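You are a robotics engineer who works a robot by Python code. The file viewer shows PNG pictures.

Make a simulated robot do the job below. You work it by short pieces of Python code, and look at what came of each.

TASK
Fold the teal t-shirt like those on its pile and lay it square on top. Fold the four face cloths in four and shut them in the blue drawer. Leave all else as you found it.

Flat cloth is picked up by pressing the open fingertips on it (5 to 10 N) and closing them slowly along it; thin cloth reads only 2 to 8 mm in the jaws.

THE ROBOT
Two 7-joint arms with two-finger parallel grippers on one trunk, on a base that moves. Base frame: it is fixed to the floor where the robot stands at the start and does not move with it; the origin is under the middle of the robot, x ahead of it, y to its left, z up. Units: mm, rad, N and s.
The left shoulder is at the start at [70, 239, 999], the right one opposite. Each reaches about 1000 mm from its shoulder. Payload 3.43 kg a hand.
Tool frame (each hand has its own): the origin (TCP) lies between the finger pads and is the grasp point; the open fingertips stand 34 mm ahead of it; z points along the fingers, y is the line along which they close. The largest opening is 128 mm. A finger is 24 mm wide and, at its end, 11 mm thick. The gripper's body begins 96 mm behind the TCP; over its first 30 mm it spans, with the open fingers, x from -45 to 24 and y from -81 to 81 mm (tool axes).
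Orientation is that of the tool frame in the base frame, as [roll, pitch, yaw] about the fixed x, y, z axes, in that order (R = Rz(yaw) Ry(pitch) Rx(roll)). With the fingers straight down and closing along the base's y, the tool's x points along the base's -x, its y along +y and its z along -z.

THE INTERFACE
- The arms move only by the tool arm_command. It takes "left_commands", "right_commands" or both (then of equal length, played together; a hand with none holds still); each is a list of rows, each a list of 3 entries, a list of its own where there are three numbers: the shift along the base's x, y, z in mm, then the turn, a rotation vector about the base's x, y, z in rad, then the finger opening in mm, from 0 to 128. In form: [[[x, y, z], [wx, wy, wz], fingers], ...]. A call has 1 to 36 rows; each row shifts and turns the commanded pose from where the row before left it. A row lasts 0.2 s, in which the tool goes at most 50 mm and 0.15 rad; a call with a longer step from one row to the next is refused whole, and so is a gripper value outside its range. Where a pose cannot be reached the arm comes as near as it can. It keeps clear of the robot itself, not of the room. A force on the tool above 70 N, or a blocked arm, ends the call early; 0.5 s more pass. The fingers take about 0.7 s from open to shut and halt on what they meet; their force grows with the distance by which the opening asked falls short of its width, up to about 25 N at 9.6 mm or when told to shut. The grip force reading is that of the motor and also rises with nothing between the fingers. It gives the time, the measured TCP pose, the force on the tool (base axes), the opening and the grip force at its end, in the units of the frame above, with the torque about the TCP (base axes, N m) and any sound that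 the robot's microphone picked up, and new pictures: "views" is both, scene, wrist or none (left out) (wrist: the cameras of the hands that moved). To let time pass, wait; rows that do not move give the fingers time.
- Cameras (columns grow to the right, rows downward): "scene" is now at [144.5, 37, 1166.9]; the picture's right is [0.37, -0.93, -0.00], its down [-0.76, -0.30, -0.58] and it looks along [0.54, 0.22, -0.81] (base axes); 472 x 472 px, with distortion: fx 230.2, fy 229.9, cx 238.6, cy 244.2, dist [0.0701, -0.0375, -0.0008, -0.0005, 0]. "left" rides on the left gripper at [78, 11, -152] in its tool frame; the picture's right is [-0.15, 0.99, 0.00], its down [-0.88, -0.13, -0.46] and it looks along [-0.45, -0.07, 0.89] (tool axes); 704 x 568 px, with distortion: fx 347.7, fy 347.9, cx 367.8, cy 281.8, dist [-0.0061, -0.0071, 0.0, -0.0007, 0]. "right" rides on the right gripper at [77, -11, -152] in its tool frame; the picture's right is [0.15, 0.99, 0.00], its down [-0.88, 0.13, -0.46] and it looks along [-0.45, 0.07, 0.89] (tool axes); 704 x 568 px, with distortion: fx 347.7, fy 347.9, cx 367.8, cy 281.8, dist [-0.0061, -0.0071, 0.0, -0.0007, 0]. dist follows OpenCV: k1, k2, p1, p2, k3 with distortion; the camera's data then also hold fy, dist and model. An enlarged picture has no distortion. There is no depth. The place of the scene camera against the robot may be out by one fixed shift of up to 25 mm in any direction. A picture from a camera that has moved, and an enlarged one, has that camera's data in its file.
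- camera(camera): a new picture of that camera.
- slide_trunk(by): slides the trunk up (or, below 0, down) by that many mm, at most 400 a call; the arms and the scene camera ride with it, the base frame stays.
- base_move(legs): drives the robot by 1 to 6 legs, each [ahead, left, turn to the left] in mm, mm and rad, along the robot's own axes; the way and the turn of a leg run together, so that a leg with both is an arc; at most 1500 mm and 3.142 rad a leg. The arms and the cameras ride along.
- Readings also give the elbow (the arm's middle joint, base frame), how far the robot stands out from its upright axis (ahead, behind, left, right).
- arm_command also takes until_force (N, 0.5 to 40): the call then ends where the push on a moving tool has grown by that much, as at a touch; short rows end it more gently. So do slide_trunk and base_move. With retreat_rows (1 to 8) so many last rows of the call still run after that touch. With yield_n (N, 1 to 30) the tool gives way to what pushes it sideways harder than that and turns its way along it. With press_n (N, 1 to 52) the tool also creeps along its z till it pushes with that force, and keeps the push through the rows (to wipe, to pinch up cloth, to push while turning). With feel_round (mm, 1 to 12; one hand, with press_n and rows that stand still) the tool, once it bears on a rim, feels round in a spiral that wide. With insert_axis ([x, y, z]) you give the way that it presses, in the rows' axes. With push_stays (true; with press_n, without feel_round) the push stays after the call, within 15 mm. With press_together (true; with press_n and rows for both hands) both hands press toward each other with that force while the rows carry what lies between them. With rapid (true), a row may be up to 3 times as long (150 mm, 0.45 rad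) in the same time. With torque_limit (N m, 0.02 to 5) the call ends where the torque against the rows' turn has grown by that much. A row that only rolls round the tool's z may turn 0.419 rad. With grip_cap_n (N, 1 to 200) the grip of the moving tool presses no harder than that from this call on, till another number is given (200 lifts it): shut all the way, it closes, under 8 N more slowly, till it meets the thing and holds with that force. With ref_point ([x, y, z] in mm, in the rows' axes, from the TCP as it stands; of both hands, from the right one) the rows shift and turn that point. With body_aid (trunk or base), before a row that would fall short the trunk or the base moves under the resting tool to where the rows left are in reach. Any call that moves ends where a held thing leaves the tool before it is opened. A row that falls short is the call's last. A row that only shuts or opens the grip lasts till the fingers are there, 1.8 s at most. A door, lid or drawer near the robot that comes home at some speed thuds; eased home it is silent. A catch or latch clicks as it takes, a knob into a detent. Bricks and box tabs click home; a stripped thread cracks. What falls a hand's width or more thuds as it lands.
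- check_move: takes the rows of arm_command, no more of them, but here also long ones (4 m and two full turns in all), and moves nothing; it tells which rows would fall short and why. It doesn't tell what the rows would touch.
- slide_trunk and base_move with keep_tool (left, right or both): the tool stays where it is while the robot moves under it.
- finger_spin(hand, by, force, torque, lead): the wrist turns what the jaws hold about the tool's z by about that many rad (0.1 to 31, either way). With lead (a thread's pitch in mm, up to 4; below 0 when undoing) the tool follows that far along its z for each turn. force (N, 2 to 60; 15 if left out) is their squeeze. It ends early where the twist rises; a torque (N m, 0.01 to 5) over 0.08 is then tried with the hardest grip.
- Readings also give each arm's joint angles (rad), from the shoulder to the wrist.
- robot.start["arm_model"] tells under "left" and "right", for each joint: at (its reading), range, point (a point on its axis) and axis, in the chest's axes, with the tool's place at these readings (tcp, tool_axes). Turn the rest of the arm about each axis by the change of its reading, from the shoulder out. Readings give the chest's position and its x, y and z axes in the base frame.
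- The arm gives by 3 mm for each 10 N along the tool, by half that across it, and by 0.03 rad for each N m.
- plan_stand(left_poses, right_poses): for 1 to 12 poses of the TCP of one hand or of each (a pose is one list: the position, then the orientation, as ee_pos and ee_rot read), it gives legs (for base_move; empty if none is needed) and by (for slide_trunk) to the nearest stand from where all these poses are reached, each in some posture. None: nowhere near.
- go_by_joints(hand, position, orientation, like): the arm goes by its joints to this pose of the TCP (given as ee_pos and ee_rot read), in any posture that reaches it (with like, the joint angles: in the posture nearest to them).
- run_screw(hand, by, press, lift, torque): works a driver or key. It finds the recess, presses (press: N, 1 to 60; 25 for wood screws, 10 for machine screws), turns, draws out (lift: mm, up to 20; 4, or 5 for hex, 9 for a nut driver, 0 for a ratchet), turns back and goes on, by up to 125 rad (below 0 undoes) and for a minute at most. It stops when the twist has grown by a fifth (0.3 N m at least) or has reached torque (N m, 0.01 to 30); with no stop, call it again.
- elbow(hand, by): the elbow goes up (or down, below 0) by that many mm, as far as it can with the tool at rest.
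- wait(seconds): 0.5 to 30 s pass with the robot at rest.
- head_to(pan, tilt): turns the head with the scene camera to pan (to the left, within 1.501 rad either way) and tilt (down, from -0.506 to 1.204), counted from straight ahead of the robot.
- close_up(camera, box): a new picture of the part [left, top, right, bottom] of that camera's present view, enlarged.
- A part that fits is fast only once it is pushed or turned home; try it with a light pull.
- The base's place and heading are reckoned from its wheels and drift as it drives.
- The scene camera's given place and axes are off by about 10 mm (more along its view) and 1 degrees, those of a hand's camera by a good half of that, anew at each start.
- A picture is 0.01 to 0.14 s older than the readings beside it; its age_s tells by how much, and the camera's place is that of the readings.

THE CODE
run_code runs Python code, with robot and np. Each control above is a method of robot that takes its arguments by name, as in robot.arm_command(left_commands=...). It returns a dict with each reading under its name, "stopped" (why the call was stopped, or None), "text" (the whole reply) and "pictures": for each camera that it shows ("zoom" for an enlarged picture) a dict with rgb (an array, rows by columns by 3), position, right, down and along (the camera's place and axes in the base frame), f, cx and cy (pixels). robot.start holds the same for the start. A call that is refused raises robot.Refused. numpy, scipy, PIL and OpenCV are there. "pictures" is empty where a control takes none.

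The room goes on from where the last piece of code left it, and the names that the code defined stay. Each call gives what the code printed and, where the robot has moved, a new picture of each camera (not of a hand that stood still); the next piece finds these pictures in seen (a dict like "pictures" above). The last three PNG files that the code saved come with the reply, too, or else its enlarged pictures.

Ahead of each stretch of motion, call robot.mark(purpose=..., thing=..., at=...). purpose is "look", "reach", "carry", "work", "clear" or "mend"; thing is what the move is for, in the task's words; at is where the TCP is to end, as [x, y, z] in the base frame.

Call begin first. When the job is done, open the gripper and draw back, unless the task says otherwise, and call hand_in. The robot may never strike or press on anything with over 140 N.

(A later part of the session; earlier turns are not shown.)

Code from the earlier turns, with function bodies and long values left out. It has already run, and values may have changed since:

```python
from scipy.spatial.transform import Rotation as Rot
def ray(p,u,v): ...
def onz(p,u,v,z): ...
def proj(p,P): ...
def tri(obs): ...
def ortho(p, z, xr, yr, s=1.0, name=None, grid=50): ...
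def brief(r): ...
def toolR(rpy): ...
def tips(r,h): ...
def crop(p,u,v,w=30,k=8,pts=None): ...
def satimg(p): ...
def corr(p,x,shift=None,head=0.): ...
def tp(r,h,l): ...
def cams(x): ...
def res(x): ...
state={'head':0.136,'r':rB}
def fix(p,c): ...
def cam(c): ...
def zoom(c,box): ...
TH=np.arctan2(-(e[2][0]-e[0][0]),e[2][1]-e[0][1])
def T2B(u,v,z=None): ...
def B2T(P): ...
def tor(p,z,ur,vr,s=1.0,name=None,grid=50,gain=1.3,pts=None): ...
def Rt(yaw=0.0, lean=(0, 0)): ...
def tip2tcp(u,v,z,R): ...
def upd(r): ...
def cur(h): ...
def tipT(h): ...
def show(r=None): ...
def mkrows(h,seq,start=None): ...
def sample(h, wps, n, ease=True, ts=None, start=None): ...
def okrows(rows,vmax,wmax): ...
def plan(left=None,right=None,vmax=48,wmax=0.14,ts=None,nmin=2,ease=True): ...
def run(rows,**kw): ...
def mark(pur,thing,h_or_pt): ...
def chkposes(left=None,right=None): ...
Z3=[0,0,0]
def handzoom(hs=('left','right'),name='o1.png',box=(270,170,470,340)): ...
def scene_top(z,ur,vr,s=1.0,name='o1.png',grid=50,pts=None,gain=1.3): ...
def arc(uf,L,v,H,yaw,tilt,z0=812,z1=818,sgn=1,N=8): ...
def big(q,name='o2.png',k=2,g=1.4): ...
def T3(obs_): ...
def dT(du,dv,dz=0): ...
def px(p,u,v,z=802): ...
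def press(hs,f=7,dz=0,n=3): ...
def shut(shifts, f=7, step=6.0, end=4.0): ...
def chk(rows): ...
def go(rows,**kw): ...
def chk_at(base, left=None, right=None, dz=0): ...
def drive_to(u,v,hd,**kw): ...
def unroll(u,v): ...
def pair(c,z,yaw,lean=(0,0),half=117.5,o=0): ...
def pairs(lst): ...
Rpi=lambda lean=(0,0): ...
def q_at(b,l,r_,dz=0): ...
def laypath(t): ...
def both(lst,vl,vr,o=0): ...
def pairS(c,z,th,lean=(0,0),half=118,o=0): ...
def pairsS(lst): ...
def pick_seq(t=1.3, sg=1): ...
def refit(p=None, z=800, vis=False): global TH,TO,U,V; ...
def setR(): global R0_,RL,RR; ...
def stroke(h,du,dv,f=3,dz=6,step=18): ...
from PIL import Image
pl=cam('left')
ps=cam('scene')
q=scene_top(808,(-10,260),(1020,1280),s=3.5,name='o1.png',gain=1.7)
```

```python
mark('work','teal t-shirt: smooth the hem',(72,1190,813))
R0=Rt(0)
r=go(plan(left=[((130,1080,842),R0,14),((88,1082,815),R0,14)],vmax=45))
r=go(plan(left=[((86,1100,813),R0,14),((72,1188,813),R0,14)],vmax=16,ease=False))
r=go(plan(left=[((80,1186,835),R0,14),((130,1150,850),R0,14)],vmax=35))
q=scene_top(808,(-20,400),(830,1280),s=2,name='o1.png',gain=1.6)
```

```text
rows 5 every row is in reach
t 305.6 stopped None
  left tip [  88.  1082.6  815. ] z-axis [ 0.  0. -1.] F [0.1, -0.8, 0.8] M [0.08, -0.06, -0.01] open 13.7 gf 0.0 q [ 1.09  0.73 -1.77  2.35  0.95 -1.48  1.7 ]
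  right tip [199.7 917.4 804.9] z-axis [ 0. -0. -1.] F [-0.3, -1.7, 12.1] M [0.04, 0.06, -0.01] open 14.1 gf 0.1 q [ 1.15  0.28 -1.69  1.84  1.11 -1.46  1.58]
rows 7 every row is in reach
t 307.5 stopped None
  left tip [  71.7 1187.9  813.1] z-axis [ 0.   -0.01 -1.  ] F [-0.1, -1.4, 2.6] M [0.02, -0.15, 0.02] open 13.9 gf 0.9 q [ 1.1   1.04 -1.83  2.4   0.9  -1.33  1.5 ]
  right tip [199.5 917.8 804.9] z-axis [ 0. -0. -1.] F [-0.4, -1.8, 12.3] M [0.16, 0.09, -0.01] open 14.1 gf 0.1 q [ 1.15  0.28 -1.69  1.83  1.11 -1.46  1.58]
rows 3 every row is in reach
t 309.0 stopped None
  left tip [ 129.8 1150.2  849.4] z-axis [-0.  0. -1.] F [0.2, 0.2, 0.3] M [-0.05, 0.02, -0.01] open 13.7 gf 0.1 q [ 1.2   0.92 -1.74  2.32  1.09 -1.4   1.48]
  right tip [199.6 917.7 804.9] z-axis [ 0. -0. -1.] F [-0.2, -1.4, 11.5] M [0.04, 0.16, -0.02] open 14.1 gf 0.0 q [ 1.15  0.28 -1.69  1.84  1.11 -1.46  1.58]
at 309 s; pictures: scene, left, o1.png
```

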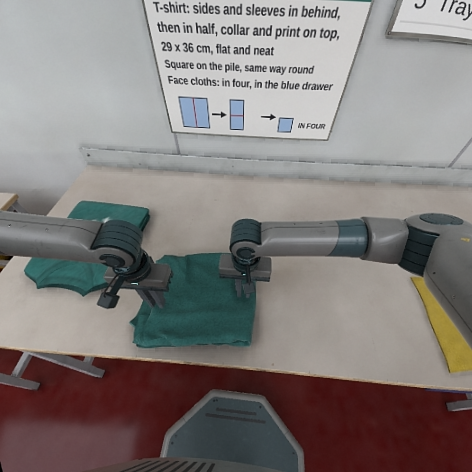

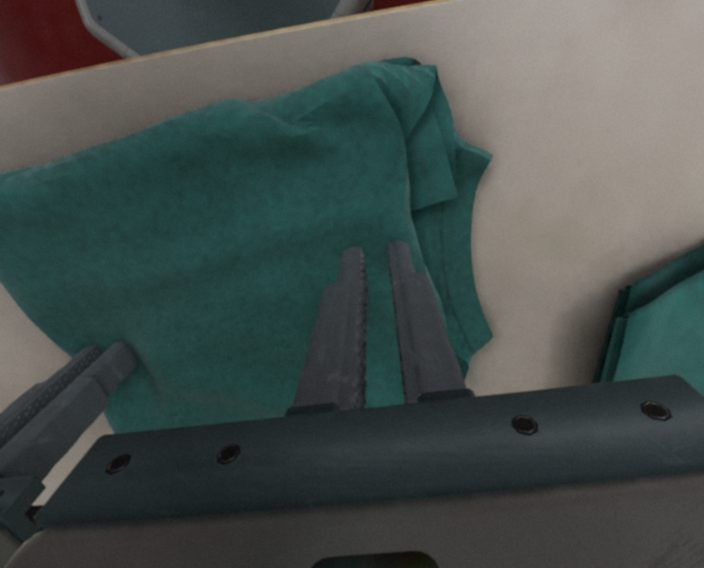

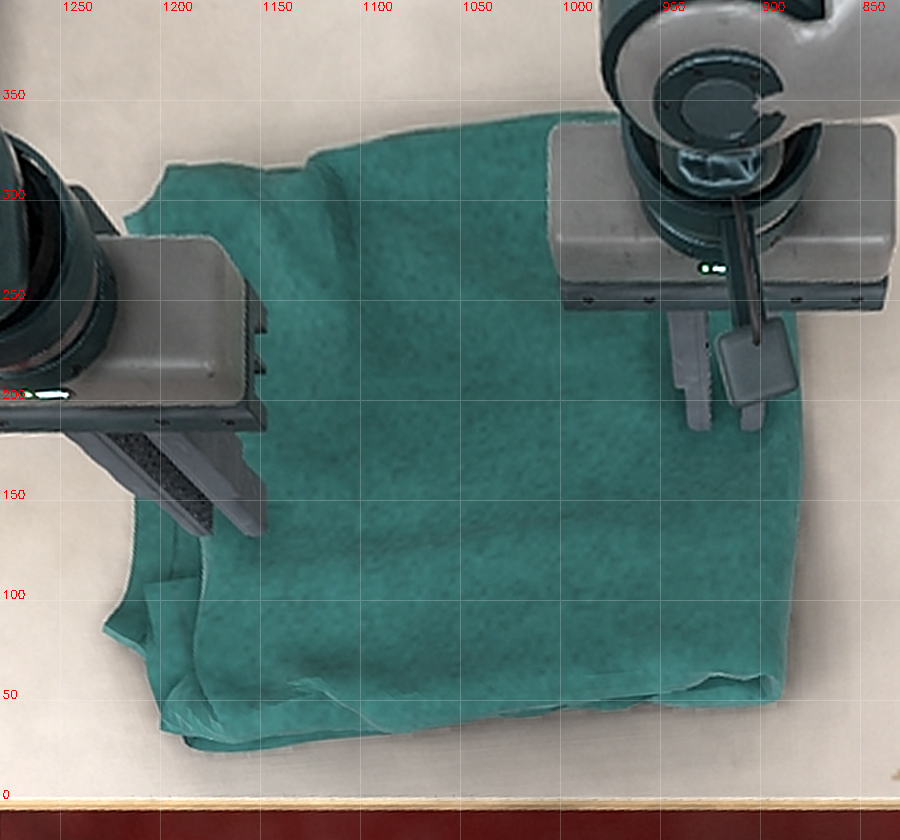

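```python
c0=np.array([183,1055.]);vc=1000;c1=np.array([95,vc]);ROT=1.50
def rot2(a,x): return np.array([np.cos(a)*x[0]-np.sin(a)*x[1],np.sin(a)*x[0]+np.cos(a)*x[1]])
def turnway(pl,pr,yl,yr,N=8,z=809):
    L=[];R=[]
    for i in range(1,N+1):
        f=i/N;a=ROT*f;c=c0+(c1-c0)*np.array([f**2,f])
        L.append(((*(c+rot2(a,pl-c0)),z),Rt(yl+a),14));R.append(((*(c+rot2(a,pr-c0)),805),Rt(yr+a),14))
    return L,R
pr=tipT('right')[:2]
for pl,yl in (((243,1120),-1.2),((243,1120),-0.75),((220,1130),-1.0)):
    L,R=turnway(np.array(pl,float),pr,yl,0)
    print(pl,yl,np.round(L[-1][0]),np.round(R[-1][0]))
    chkposes(left=[((*pl,809),Rt(yl),14)]+L,right=[((*pr,805),Rt(0),14)]+R)
print(state['r']['text'][-1500:])
```

```text
(243, 1120) -1.2 [  34. 1064.  809.] [ 233. 1007.  805.]
every row is in reach
(243, 1120) -0.75 [  34. 1064.  809.] [ 233. 1007.  805.]
every row is in reach
(220, 1130) -1.0 [  23. 1042.  809.] [ 233. 1007.  805.]
every row is in reach
clock: 309.0
left_ee_pos: [465.2, 1215.3, 883.4]
left_ee_rot: [-3.142, -0.002, -2.997]
left_contact_force: [0.2, 0.2, 0.3]
left_moment: [-0.05, 0.02, -0.01]
left_opening: 13.7
left_grasp_force: 0.1
left_joint angles: [1.201, 0.922, -1.738, 2.321, 1.086, -1.396, 1.48]
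left_elbow: [357.0, 1528.0, 1194.0]
right_ee_pos: [567.5, 995.3, 838.9]
right_ee_rot: [-3.14, 0.002, -2.999]
right_contact_force: [-0.2, -1.4, 11.5]
right_still pressing with: 12
right_moment: [0.04, 0.16, -0.02]
right_opening: 14.1
right_grasp_force: 0.0
right_joint angles: [1.15, 0.281, -1.686, 1.836, 1.114, -1.464, 1.585]
right_elbow: [587.0, 661.0, 1127.0]
left joints allow a turn about the tool's z of: [4.712, -1.571]
trunk travel left (down, up): [-782.0, 158.0]
robot x, y, heading: [96.4, 929.6, 0.126]
stands out: [550.0, 300.0, 640.0, 390.0]
chest position: [100.9, 930.3, 1301.6]
chest axes: [[0.9921, 0.1253, -0.0032], [-0.1253, 0.9921, -0.0006], [0.0031, 0.0009, 1.0]]
head pan, tilt: [0.099, 0.901]
at 309 s; pictures: scene
```

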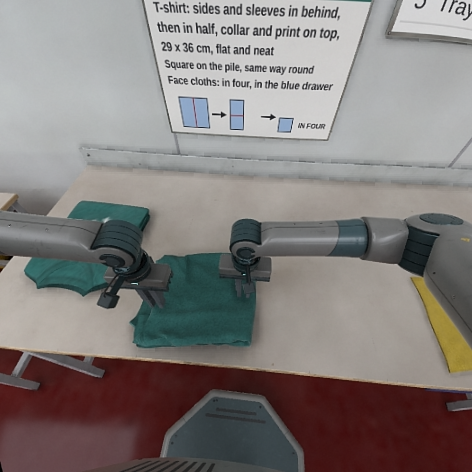

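```python
pl=np.array([228,1125.]);yl=-1.05
mark('reach','teal t-shirt',(*pl,810))
r=go(plan(left=[((205,1130,842),Rt(yl*0.8),14),((*pl,814),Rt(yl),14)]))
r=press(['left','right'],7,0,3)
pl=tipT('left');pr=tipT('right')
L,R=turnway(pl[:2],pr[:2],yl,0)
L=[((a[0],a[1],pl[2]),Q,o) for a,Q,o in L];R=[((a[0],a[1],pr[2]),Q,o) for a,Q,o in R]
mark('work','teal t-shirt: turn it, collar over the table edge',L[-1][0])
r=go(plan(left=L,right=R,vmax=20,wmax=0.09),press_n=7)
q=scene_top(808,(-120,380),(750,1300),s=1.7,name='o1.png',gain=1.5)
```

```text
rows 9 every row is in reach
t 311.4 stopped None
  left tip [ 228.6 1125.2  813.7] z-axis [-0.  0. -1.] F [-0.6, -0.3, 1.2] M [0.05, -0.09, 0.01] open 13.7 gf 0.1 q [ 1.32  0.76 -1.86  1.98  1.2  -1.23  0.29]
  right tip [199.5 917.8 804.9] z-axis [ 0. -0. -1.] F [0.3, -1.6, 11.7] M [0.08, 0.14, -0.02] open 14.1 gf 0.1 q [ 1.15  0.28 -1.69  1.84  1.11 -1.46  1.59]
t 312.6 stopped None
  left tip [ 228.8 1125.2  809.8] z-axis [ 0.  0. -1.] F [-0.5, -0.7, 2.4] M [0.07, -0.03, 0.02] open 13.7 gf 0.1 q [ 1.31  0.75 -1.86  1.98  1.19 -1.23  0.29]
  right tip [199.5 917.7 805.4] z-axis [ 0. -0. -1.] F [0.1, -0.5, 5.7] M [0.04, 0.07, -0.01] open 14.1 gf 0.0 q [ 1.15  0.28 -1.68  1.84  1.11 -1.47  1.59]
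t 313.6 stopped None
  left tip [ 228.8 1124.7  808.2] z-axis [ 0.  0. -1.] F [-1.4, 0.2, 4.1] M [0.07, -0.08, 0.01] open 13.7 gf 0.2 q [ 1.31  0.75 -1.86  1.98  1.18 -1.23  0.29]
  right tip [199.4 917.7 805.3] z-axis [ 0. -0. -1.] F [0.8, -0.9, 7.0] M [0.08, 0.12, -0.02] open 14.1 gf 0.0 q [ 1.15  0.28 -1.69  1.84  1.11 -1.47  1.59]
t 314.5 stopped None
  left tip [ 228.6 1124.7  807.6] z-axis [ 0.  0. -1.] F [-0.8, 0.6, 7.3] M [0.06, -0.05, 0.02] open 13.7 gf 0.8 q [ 1.31  0.75 -1.86  1.98  1.18 -1.23  0.29]
  right tip [199.4 917.7 805.3] z-axis [ 0. -0. -1.] F [0.8, -1.1, 6.5] M [0.12, 0.1, -0.01] open 14.1 gf 0.0 q [ 1.15  0.28 -1.69  1.84  1.11 -1.47  1.59]
rows 20 every row is in reach
t 319.2 stopped None
  left tip [  30.6 1051.   807. ] z-axis [ 0.01  0.   -1.  ] F [2.3, 1.4, 8.0] M [0.15, -0.11, 0.0] open 13.4 gf 0.2 q [ 0.87  0.64 -1.66  2.44  0.81 -1.68  2.25]
  right tip [ 234.6 1006.2  805.3] z-axis [-0. -0. -1.] F [1.8, -1.7, 6.6] M [0.0, 0.0, -0.03] open 14.1 gf 0.1 q [ 1.26  0.05 -1.79  1.56  1.25 -1.34  0.06]
at 320 s; pictures: scene, right, left, o1.png
```

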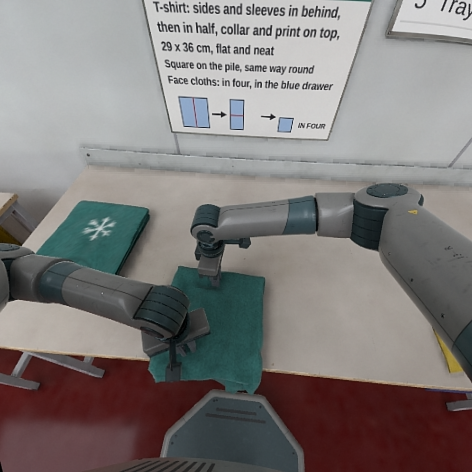

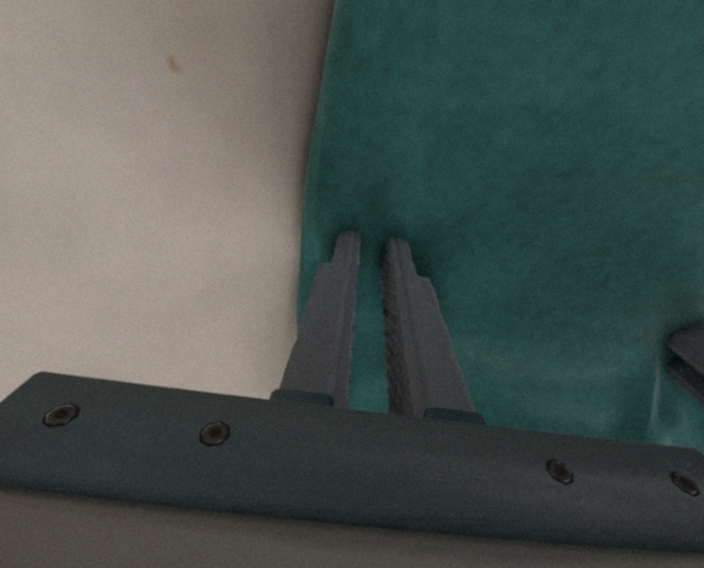

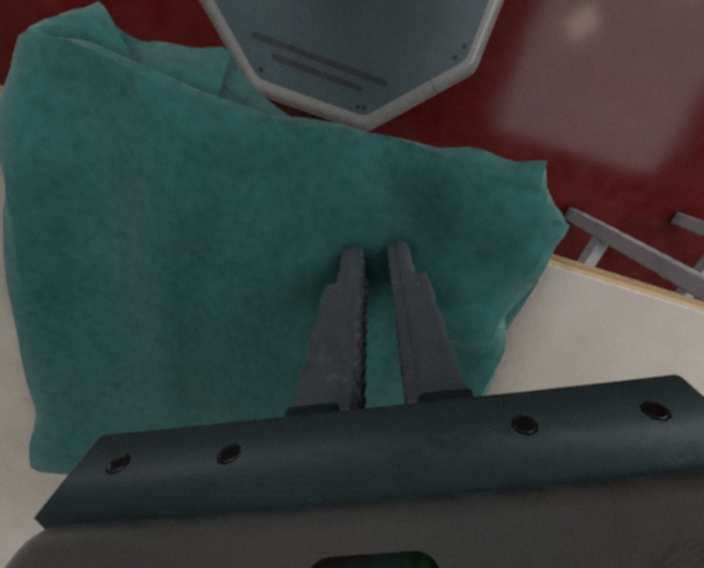

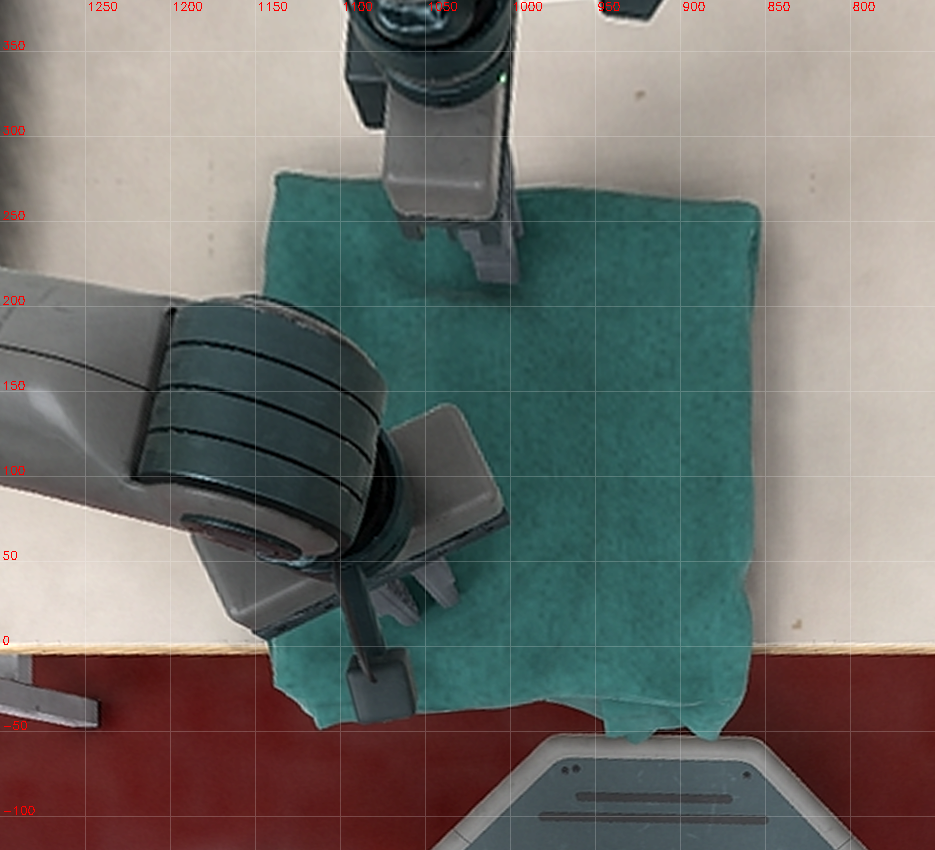

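```python
vc=1000
def pickw(t=1.25,hf=112):
    def one(v,y): return [((-110,v,930),Rt(y,(0.55,0)),60),((-75,v,800),Rt(y,(t,0)),90),((-7,v,797),Rt(y,(t,0)),90),((-7,v,805),Rt(y,(t,0)),0),((5,v,900),Rt(y,(0.9,0)),0),((30,v,1050),Rt(y,(0.5,0)),0),((20,v,1180),Rt(y,(0.3,0)),0)]
    return one(vc-hf,np.pi/2),one(vc+hf,-np.pi/2)
for t in (1.25,1.4):
  L,R=pickw(t)
  for b in [(-290,525,1.5),(-290,500,1.57),(-330,540,1.3),(-330,500,1.4),(-260,480,1.57),(-380,600,1.1),(-380,540,1.25)]:
    for dz in (0,-100):
        print(t,b,dz,q_at(b,L,R,dz))
```

```text
1.25 (-290, 525, 1.5) 0 (True, [])
1.25 (-290, 525, 1.5) -100 (True, [])
1.25 (-290, 500, 1.57) 0 (True, [])
1.25 (-290, 500, 1.57) -100 (True, [])
1.25 (-330, 540, 1.3) 0 (True, [])
1.25 (-330, 540, 1.3) -100 (True, [])
1.25 (-330, 500, 1.4) 0 (True, [])
1.25 (-330, 500, 1.4) -100 (True, [])
1.25 (-260, 480, 1.57) 0 (True, [])
1.25 (-260, 480, 1.57) -100 (True, [])
1.25 (-380, 600, 1.1) 0 (True, [])
1.25 (-380, 600, 1.1) -100 (True, [])
1.25 (-380, 540, 1.25) 0 (True, [])
1.25 (-380, 540, 1.25) -100 (True, [])
1.4 (-290, 525, 1.5) 0 (True, [])
1.4 (-290, 525, 1.5) -100 (True, [])
1.4 (-290, 500, 1.57) 0 (True, [])
1.4 (-290, 500, 1.57) -100 (True, [])
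1.4 (-330, 540, 1.3) 0 (False, [('right', '2, 3', "the arm would meet the robot's body", '20.0')])
1.4 (-330, 540, 1.3) -100 (True, [])
1.4 (-330, 500, 1.4) 0 (False, [('right', '2, 3', 'joint 2 at its end ', '15.0')])
1.4 (-330, 500, 1.4) -100 (True, [])
1.4 (-260, 480, 1.57) 0 (False, [('right', '2, 3', 'the arm is stretched', '18.0')])
1.4 (-260, 480, 1.57) -100 (True, [])
1.4 (-380, 600, 1.1) 0 (False, [('right', '2, 3', "the arm would meet the robot's body", '26.0')])
1.4 (-380, 600, 1.1) -100 (False, [('right', '2', 'joint 2, 6 at its end ', '17.0')])
1.4 (-380, 540, 1.25) 0 (False, [('right', '2', "the arm would meet the robot's body", '11.0')])
1.4 (-380, 540, 1.25) -100 (True, [])
at 320 s; pictures: scene
```

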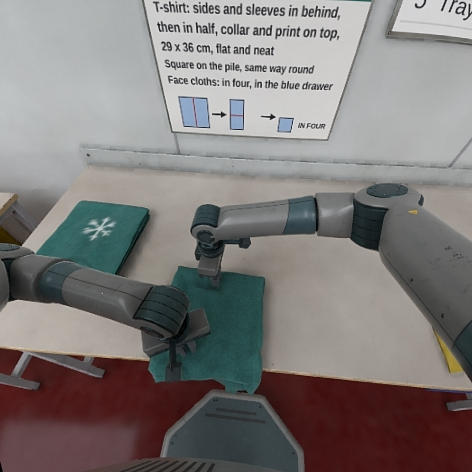

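```python
def asif(base,w):
    # table poses wanted at a later stand -> the table poses that the hands must have now
    x,y,h=state['r']['robot x, y, heading'];Q=Rot.from_euler('z',h-(TH+base[2])).as_matrix();c=T2B(base[0],base[1],0)
    return [(tuple(B2T(Q@(T2B(*a)-c)+[x,y,0])),Q@R,o) for a,R,o in w]
BP=(-290,525,1.5)
L,R=pickw(1.3)
hl=asif(BP,[((-105,vc-112,915),Rt(np.pi/2,(0.8,0)),85)])[0];hr=asif(BP,[((-105,vc+112,915),Rt(-np.pi/2,(0.8,0)),85)])[0]
print(np.round(hl[0]),np.round(hr[0]))
pl=tipT('left');pr=tipT('right')
Ql=cur('left')[1];Qr=cur('right')[1]
rows=plan(left=[((pl[0],pl[1],pl[2]+35),Ql,14),((55,930,900),Rt(0.25,(0,-0.3)),50),hl],right=[((pr[0],pr[1],pr[2]+35),Qr,14),((280,890,900),Rt(2.3,(0,-0.3)),50),hr],ts=[0.16,0.55,1])
mark('reach','teal t-shirt: its collar end',(-105,vc,915))
r=go(rows)
print(r['stands out'],B2T(r['left_elbow']),B2T(r['right_elbow']))
q=scene_top(805,(-120,380),(750,1300),s=1.7,name='o1.png',gain=1.5)
```

```text
[ 96. 755. 915.] [320. 767. 915.]
rows 19 left hand would fall short: row 5 (row 5: joint 4 at its end (1 is at the shoulder); short by 5.0 mm and 0.017 rad; another posture of the arm reaches the last pose; with body_aid the robot looks for a place from which the rows are in reach)
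Traceback (most recent call last):
  File "code93", line 13, in <module>
    r=go(rows)
  File "code31", line 16, in go
    assert chk(rows),'not in reach'
           ~~~^^^^^^
AssertionError: not in reach
at 320 s; pictures: scene
```

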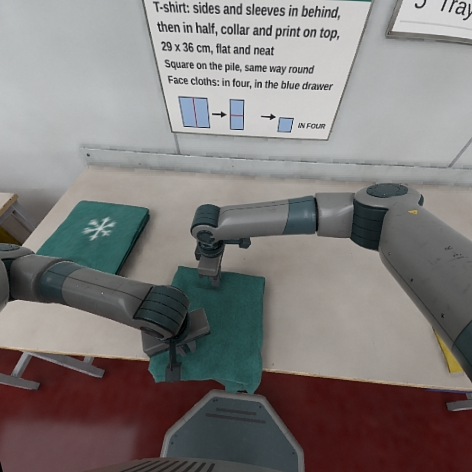

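```python
rows=plan(left=[((pl[0]+14,pl[1]-3,pl[2]+28),Ql,14),((95,930,880),Rt(0.25,(0,-0.3)),50),hl],right=[((pr[0]+14,pr[1]-3,pr[2]+28),Qr,14),((310,890,890),Rt(2.3,(0,-0.3)),50),hr],ts=[0.16,0.55,1])
r=go(rows)
print(r['stands out'],B2T(r['left_elbow']),B2T(r['right_elbow']))
q=scene_top(805,(-120,380),(750,1300),s=1.7,name='o1.png',gain=1.5)
```

```text
rows 19 every row is in reach
t 324.5 stopped None
  left tip [ 94.7 754.  912.4] z-axis [ 0.03 -0.71 -0.7 ] F [-0.4, 0.7, 2.3] M [0.19, 0.0, 0.08] open 85.7 gf 0.1 q [ 0.86  0.37 -1.46  2.22  0.75 -1.05  1.82]
  right tip [318.8 766.4 912.8] z-axis [ 0.04 -0.72 -0.69] F [-1.4, -4.1, -1.3] M [0.25, -0.12, 0.27] open 85.0 gf 0.0 q [ 1.54  0.04 -2.11  1.45  1.43 -1.82 -1.78]
[690.0, 300.0, 430.0, 310.0] [ 115.59  1276.258 1036.   ] [ 218.269  681.361 1274.   ]
at 325 s; pictures: scene, right, left, o1.png
```

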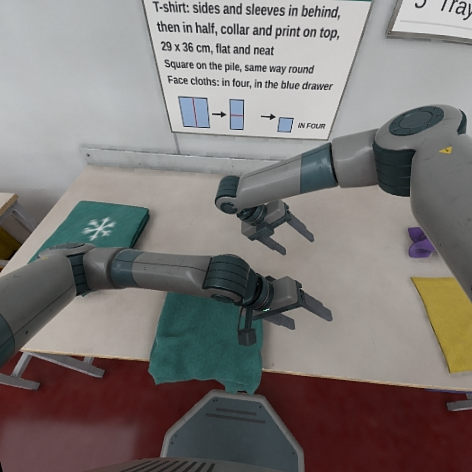

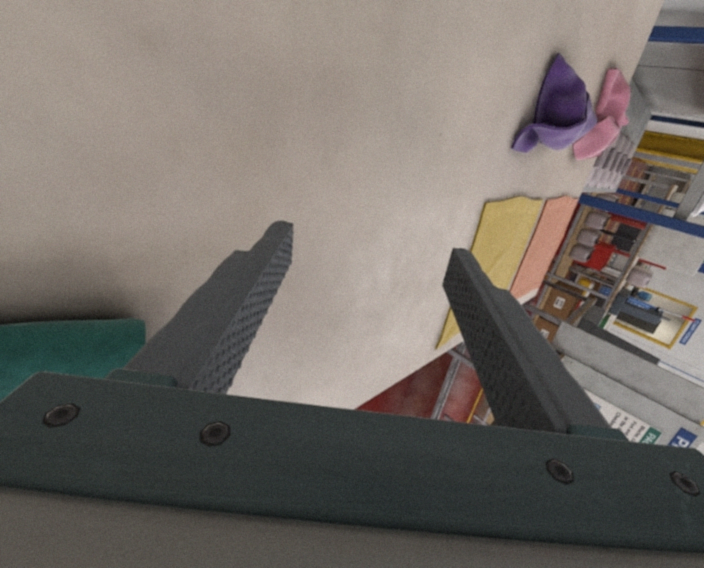

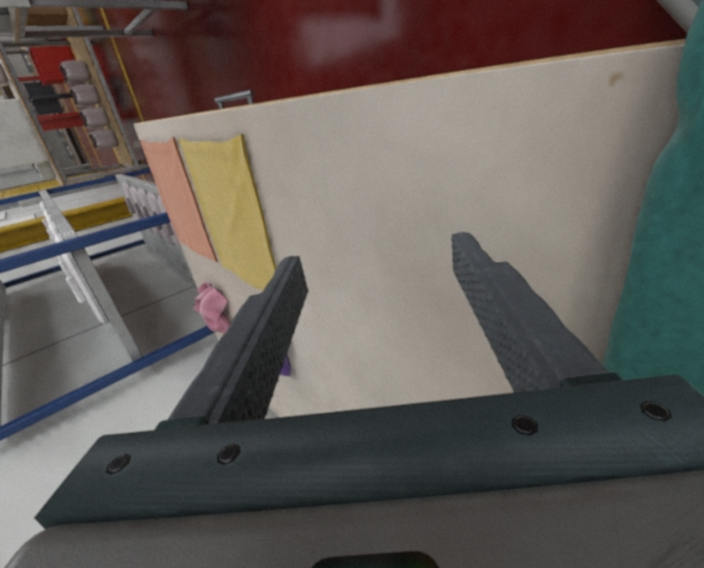

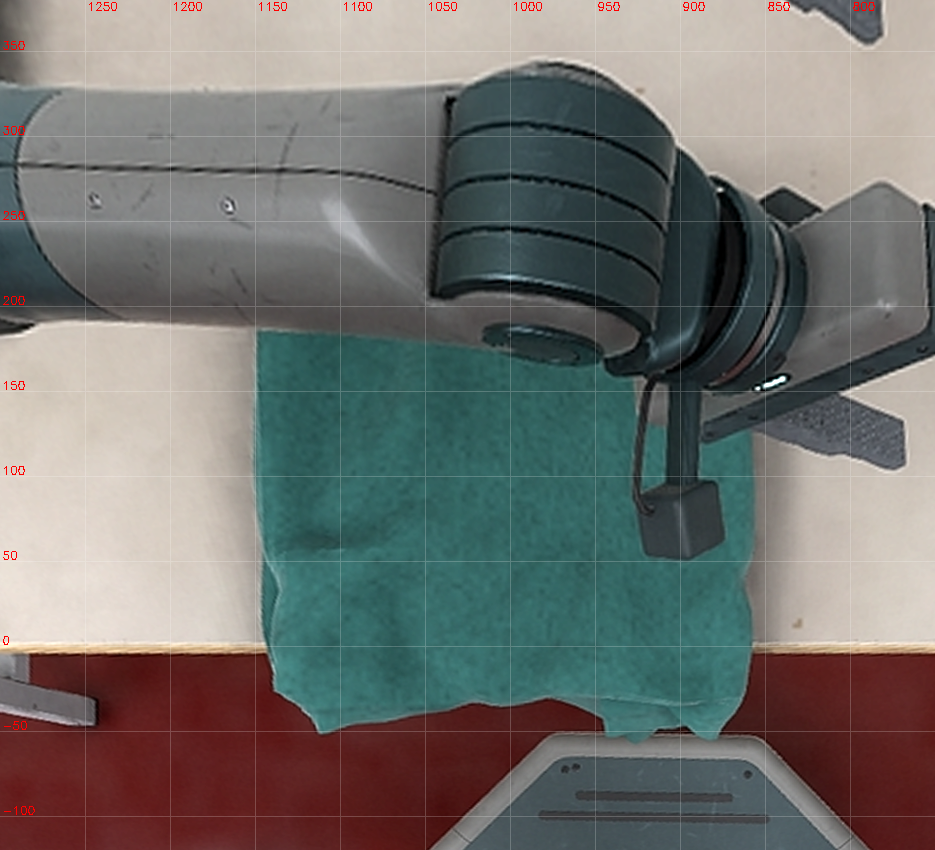

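```python
r=drive_to(*BP)
r=upd(robot.head_to(pan=-0.45,tilt=0.85))
refit(vis=True)
q=scene_top(800,(-150,350),(720,1280),s=1.6,name='o1.png',gain=1.5)
```

```text
t 328.7 stopped None
  left tip [-103.1  875.8  912. ] z-axis [ 0.71 -0.02 -0.7 ] F [-0.8, 0.3, 1.6] M [-0.05, 0.08, -0.01] open 85.7 gf 0.1 q [ 0.86  0.37 -1.45  2.22  0.75 -1.05  1.82]
  right tip [-101.1 1100.3  911.8] z-axis [ 0.72 -0.01 -0.69] F [4.0, -1.4, -1.0] M [0.11, 0.27, 0.22] open 85.0 gf 0.0 q [ 1.54  0.04 -2.11  1.45  1.43 -1.82 -1.78]
base [-293.4  518.4] 1.484
edge u at robot -1.9 slope -0.0039 n 57 sd 0.5 span 580..860
at 330 s; pictures: scene, right, left, o1.png
```

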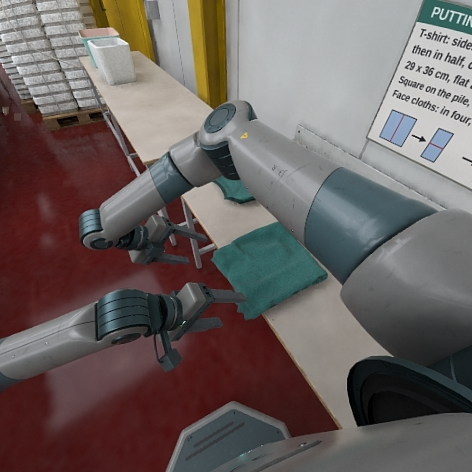

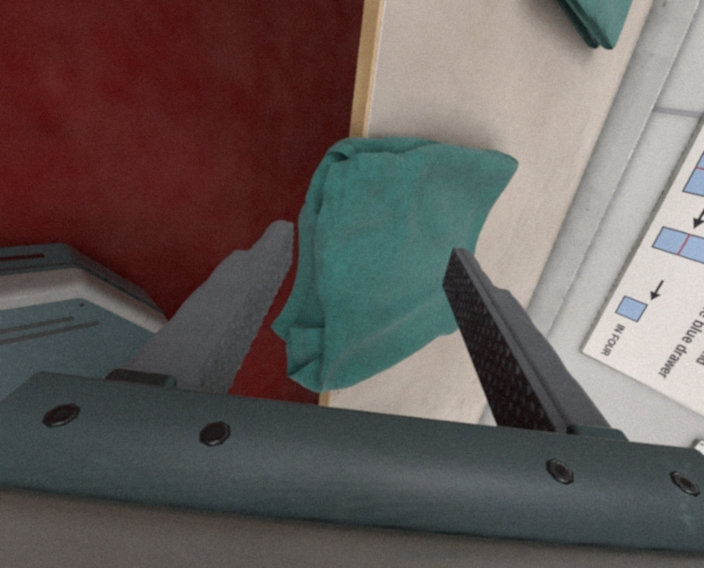

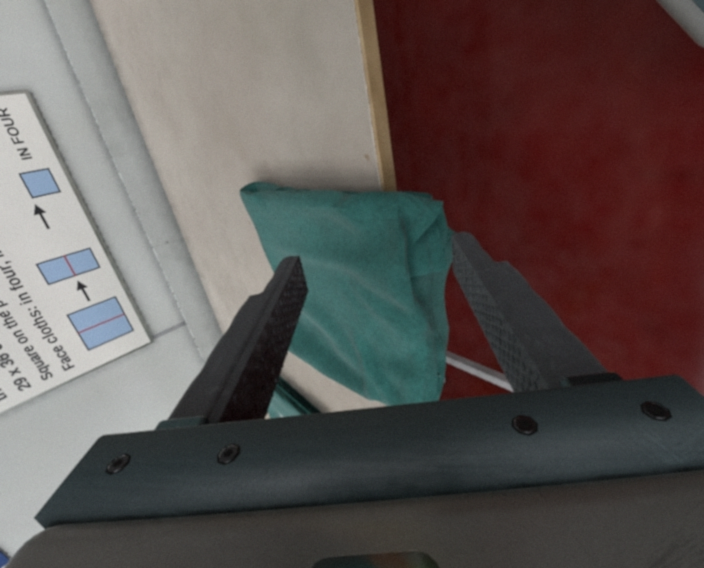

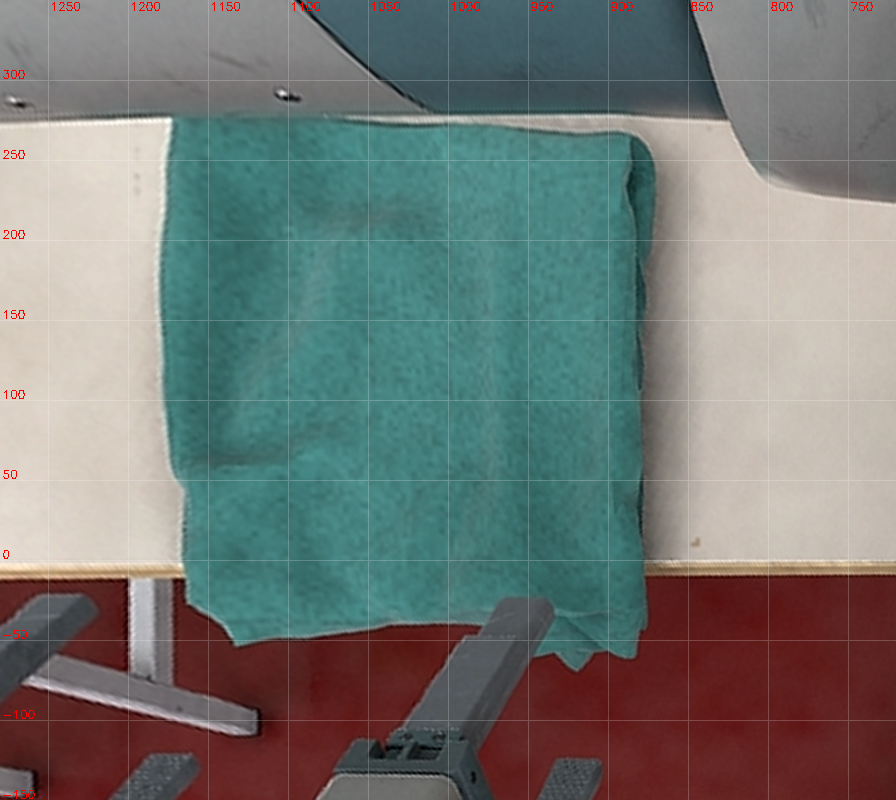

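```python
pl_=cam('left');pr_=cam('right')
a=tor(pl_,802,(-100,150),(780,1050),2.5,None,50,1.6);b=tor(pr_,802,(-100,150),(950,1220),2.5,None,50,1.6)
Image.fromarray(np.hstack([np.array(b),np.array(a)])).save('o1.png')
zl=zoom('left',[330,150,490,310]);zr=zoom('right',[260,110,420,270]);zs=zoom('scene',[200,230,290,330])
def gimg(q,g=1.7,k=1.3):
    im=np.clip(q['rgb'].astype(float)*g,0,255).astype(np.uint8);return np.array(Image.fromarray(im).resize((int(im.shape[1]*k),int(im.shape[0]*k)),Image.LANCZOS))
print(zl['rgb'].shape,zr['rgb'].shape,zs['rgb'].shape)
Image.fromarray(np.hstack([gimg(zr,1.6,1),gimg(zl,1.8,1)])).save('o2.png');big(zs,'o3.png',2,1.5)
```

```text
(570, 704, 3) (570, 704, 3) (472, 472, 3)
at 330 s; pictures: o1.png, o2.png, o3.png
```

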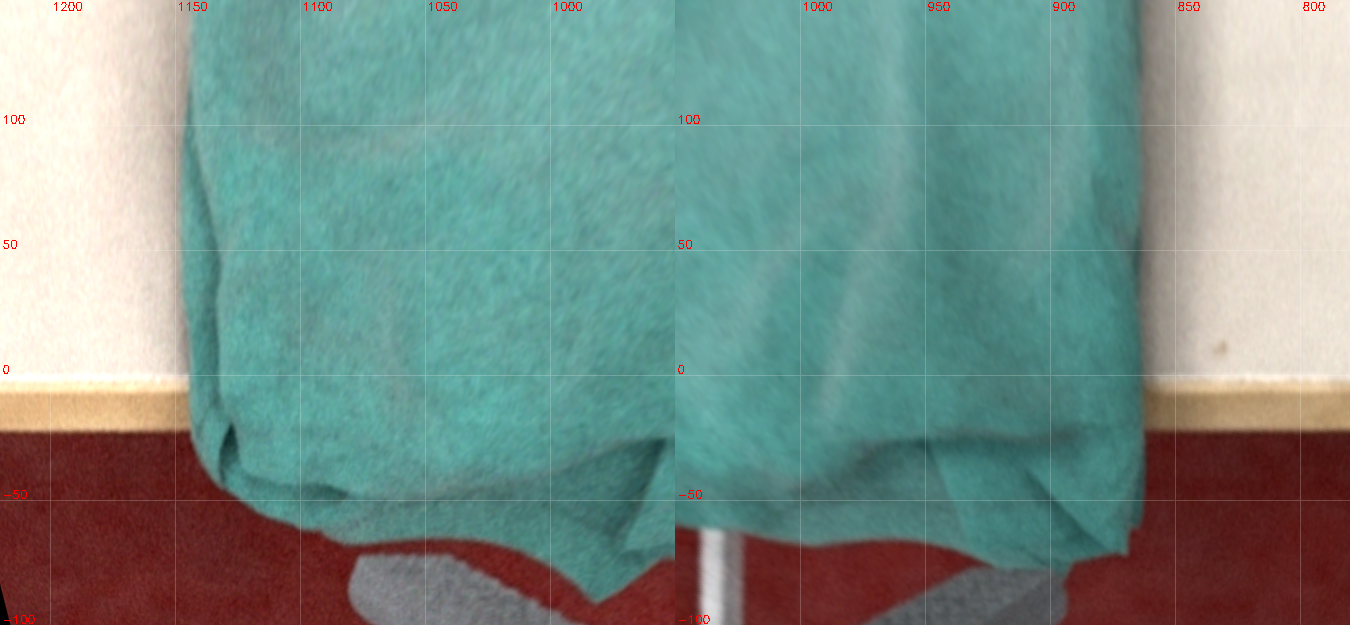

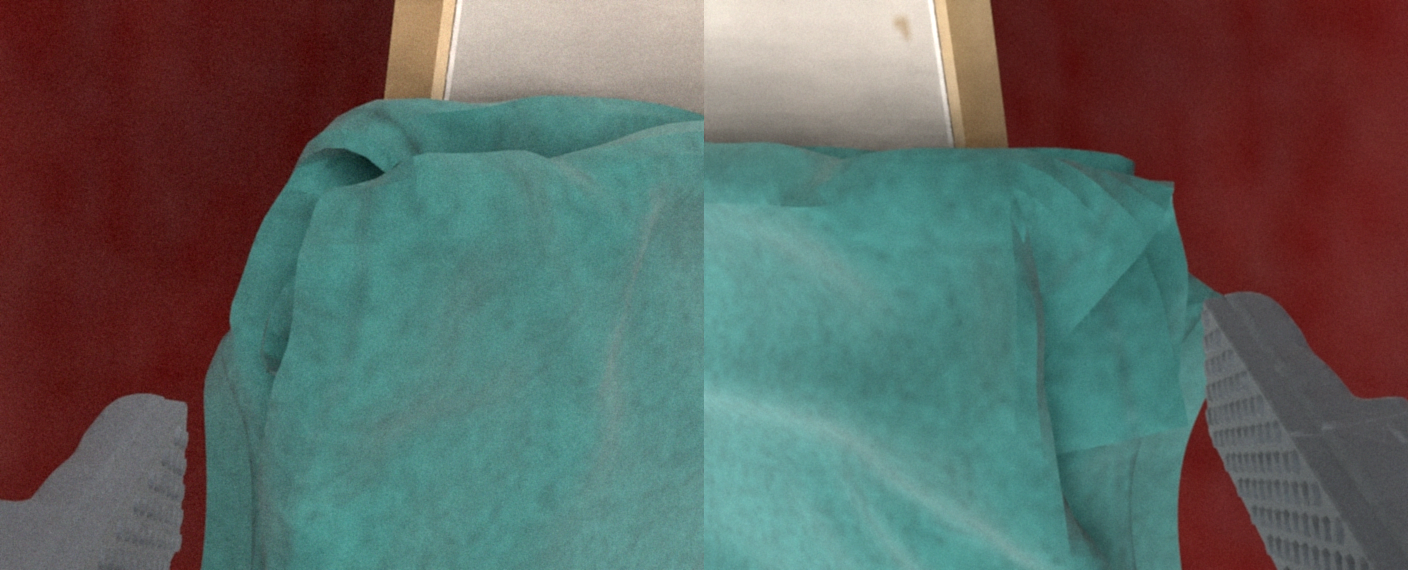

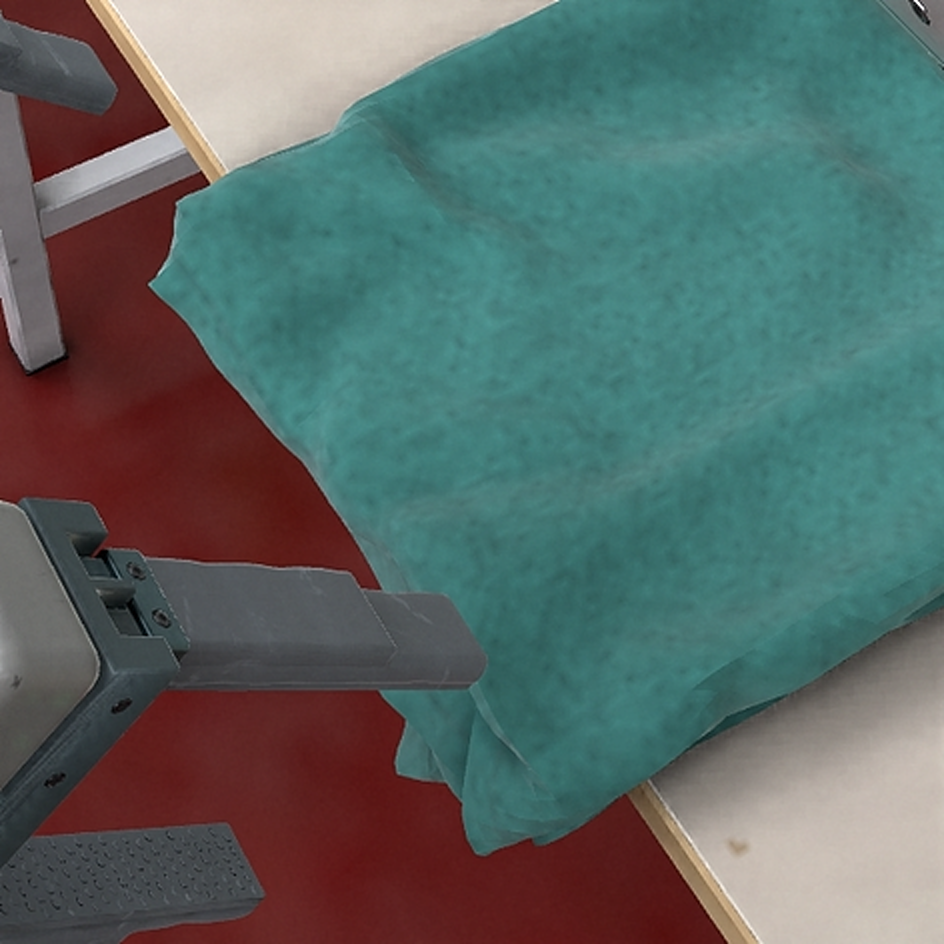

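```python
vl,vr=894,1108;t=1.3
def two(lst,vl,vr): return dict(left=[((u,vl,z),Rt(np.pi/2,(t,0)),o) for u,z,t,o in lst],right=[((u,vr,z),Rt(-np.pi/2,(t,0)),o) for u,z,t,o in lst])
mark('reach','teal t-shirt: its collar end',(-8,vl,792))
r=go(plan(**two([(-95,830,1.15,88),(-68,792,t,88),(-9,790,t,88)],vl,vr),vmax=35))
handzoom(box=(200,130,520,390))
big(zoom('scene',[170,220,290,340]),'o2.png',2,1.5)
```

```text
rows 9 every row is in reach
t 332.9 stopped None
  left tip [ -8.7 894.1 789.9] z-axis [ 0.96 -0.   -0.27] F [-0.5, 0.5, 2.6] M [-0.09, 0.4, -0.03] open 88.6 gf 0.1 q [ 0.66  0.28 -1.65  1.61  0.84 -0.04  1.39]
  right tip [  -8.6 1108.   789.1] z-axis [ 0.96  0.   -0.27] F [5.9, -3.1, -1.3] M [0.02, -0.07, 0.67] open 88.2 gf 0.1 q [ 1.12 -0.1  -2.28  0.82  1.03 -1.96 -2.02]
at 333 s; pictures: scene, right, left, o1.png, o2.png
```

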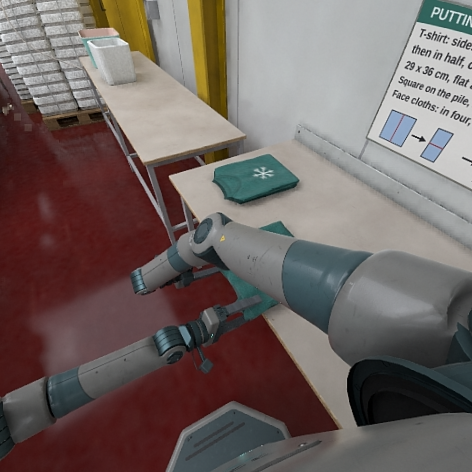

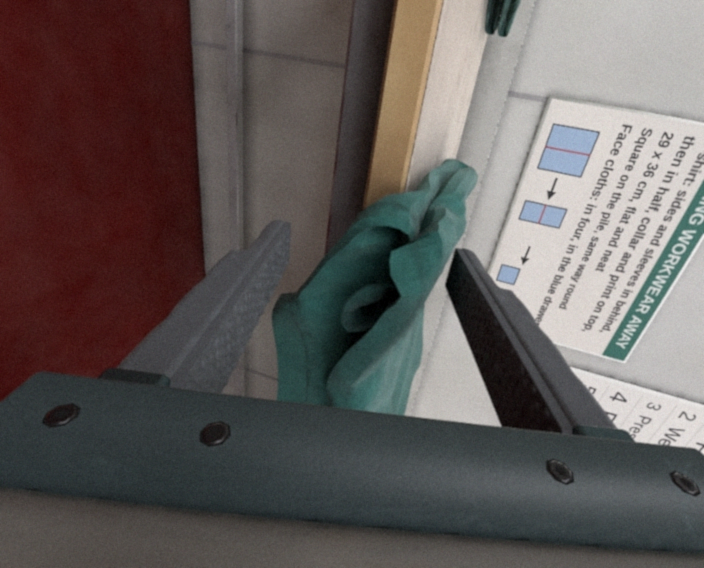

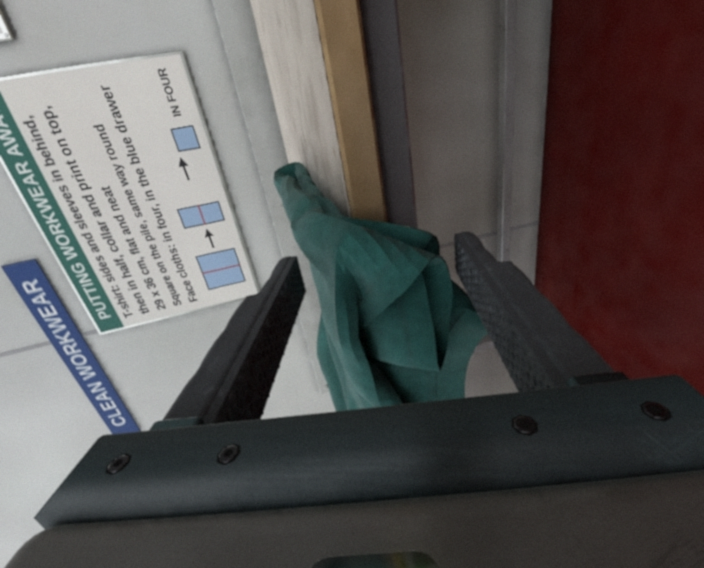

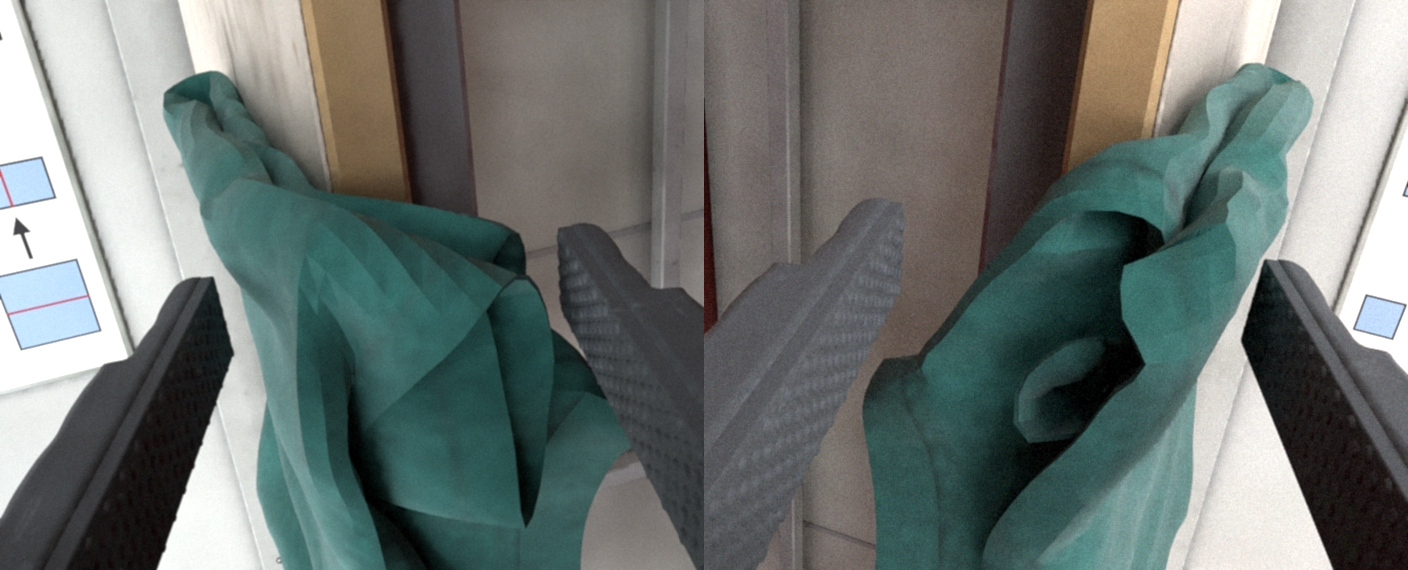

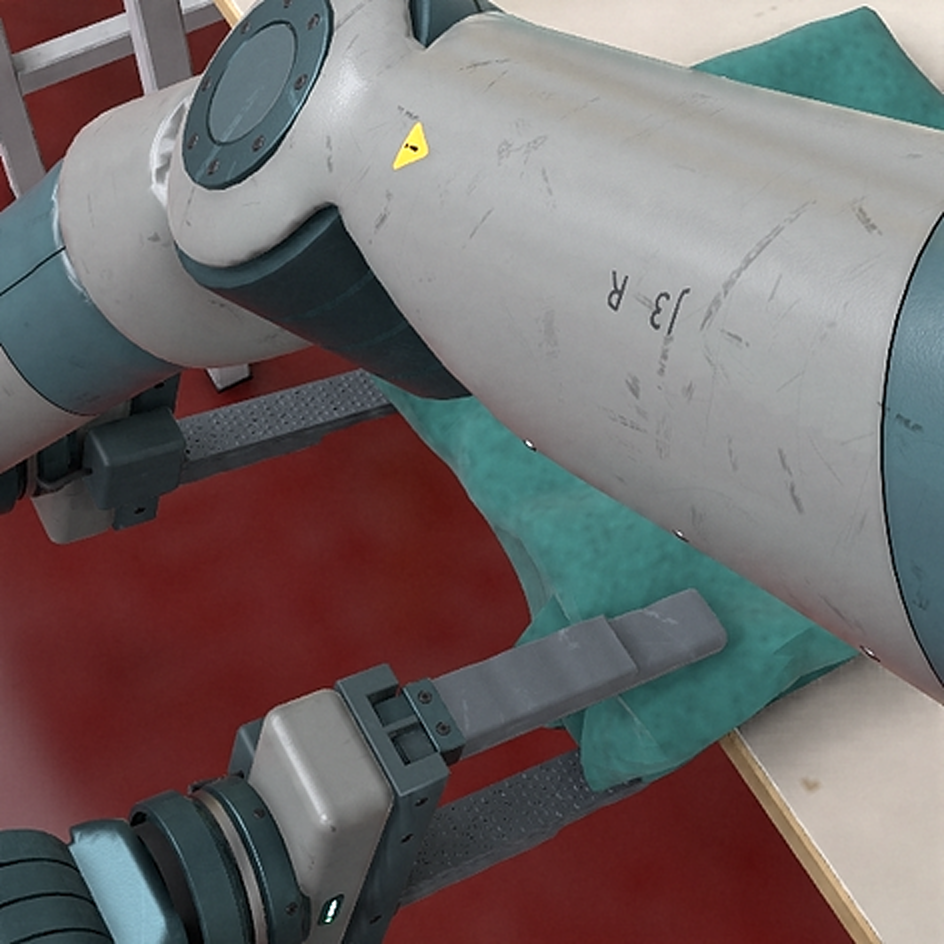

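```python
os_=[72,56,42,28,16,6,0,0];dzs=[2,3,3,3,3,1,0,0]
rows={h:[[dT(0.25,0,dz),Z3,o] for o,dz in zip(os_,dzs)] for h in('left','right')}
r=go(rows)
handzoom(box=(250,150,490,350))
```

```text
rows 8 every row is in reach
t 335.4 stopped None
  left tip [ -7.2 893.4 806. ] z-axis [ 0.97  0.   -0.26] F [-0.1, 0.8, 4.7] M [-0.02, 0.29, -0.02] open 10.3 gf 24.7 q [ 0.65  0.29 -1.61  1.65  0.83 -0.08  1.38]
  right tip [  -7.  1107.8  805.9] z-axis [ 0.96 -0.01 -0.27] F [7.1, -2.0, 2.3] M [-0.01, -0.26, 0.53] open 8.2 gf 22.8 q [ 1.15 -0.08 -2.26  0.89  1.04 -2.   -2.  ]
at 335 s; pictures: scene, right, left, o1.png
```

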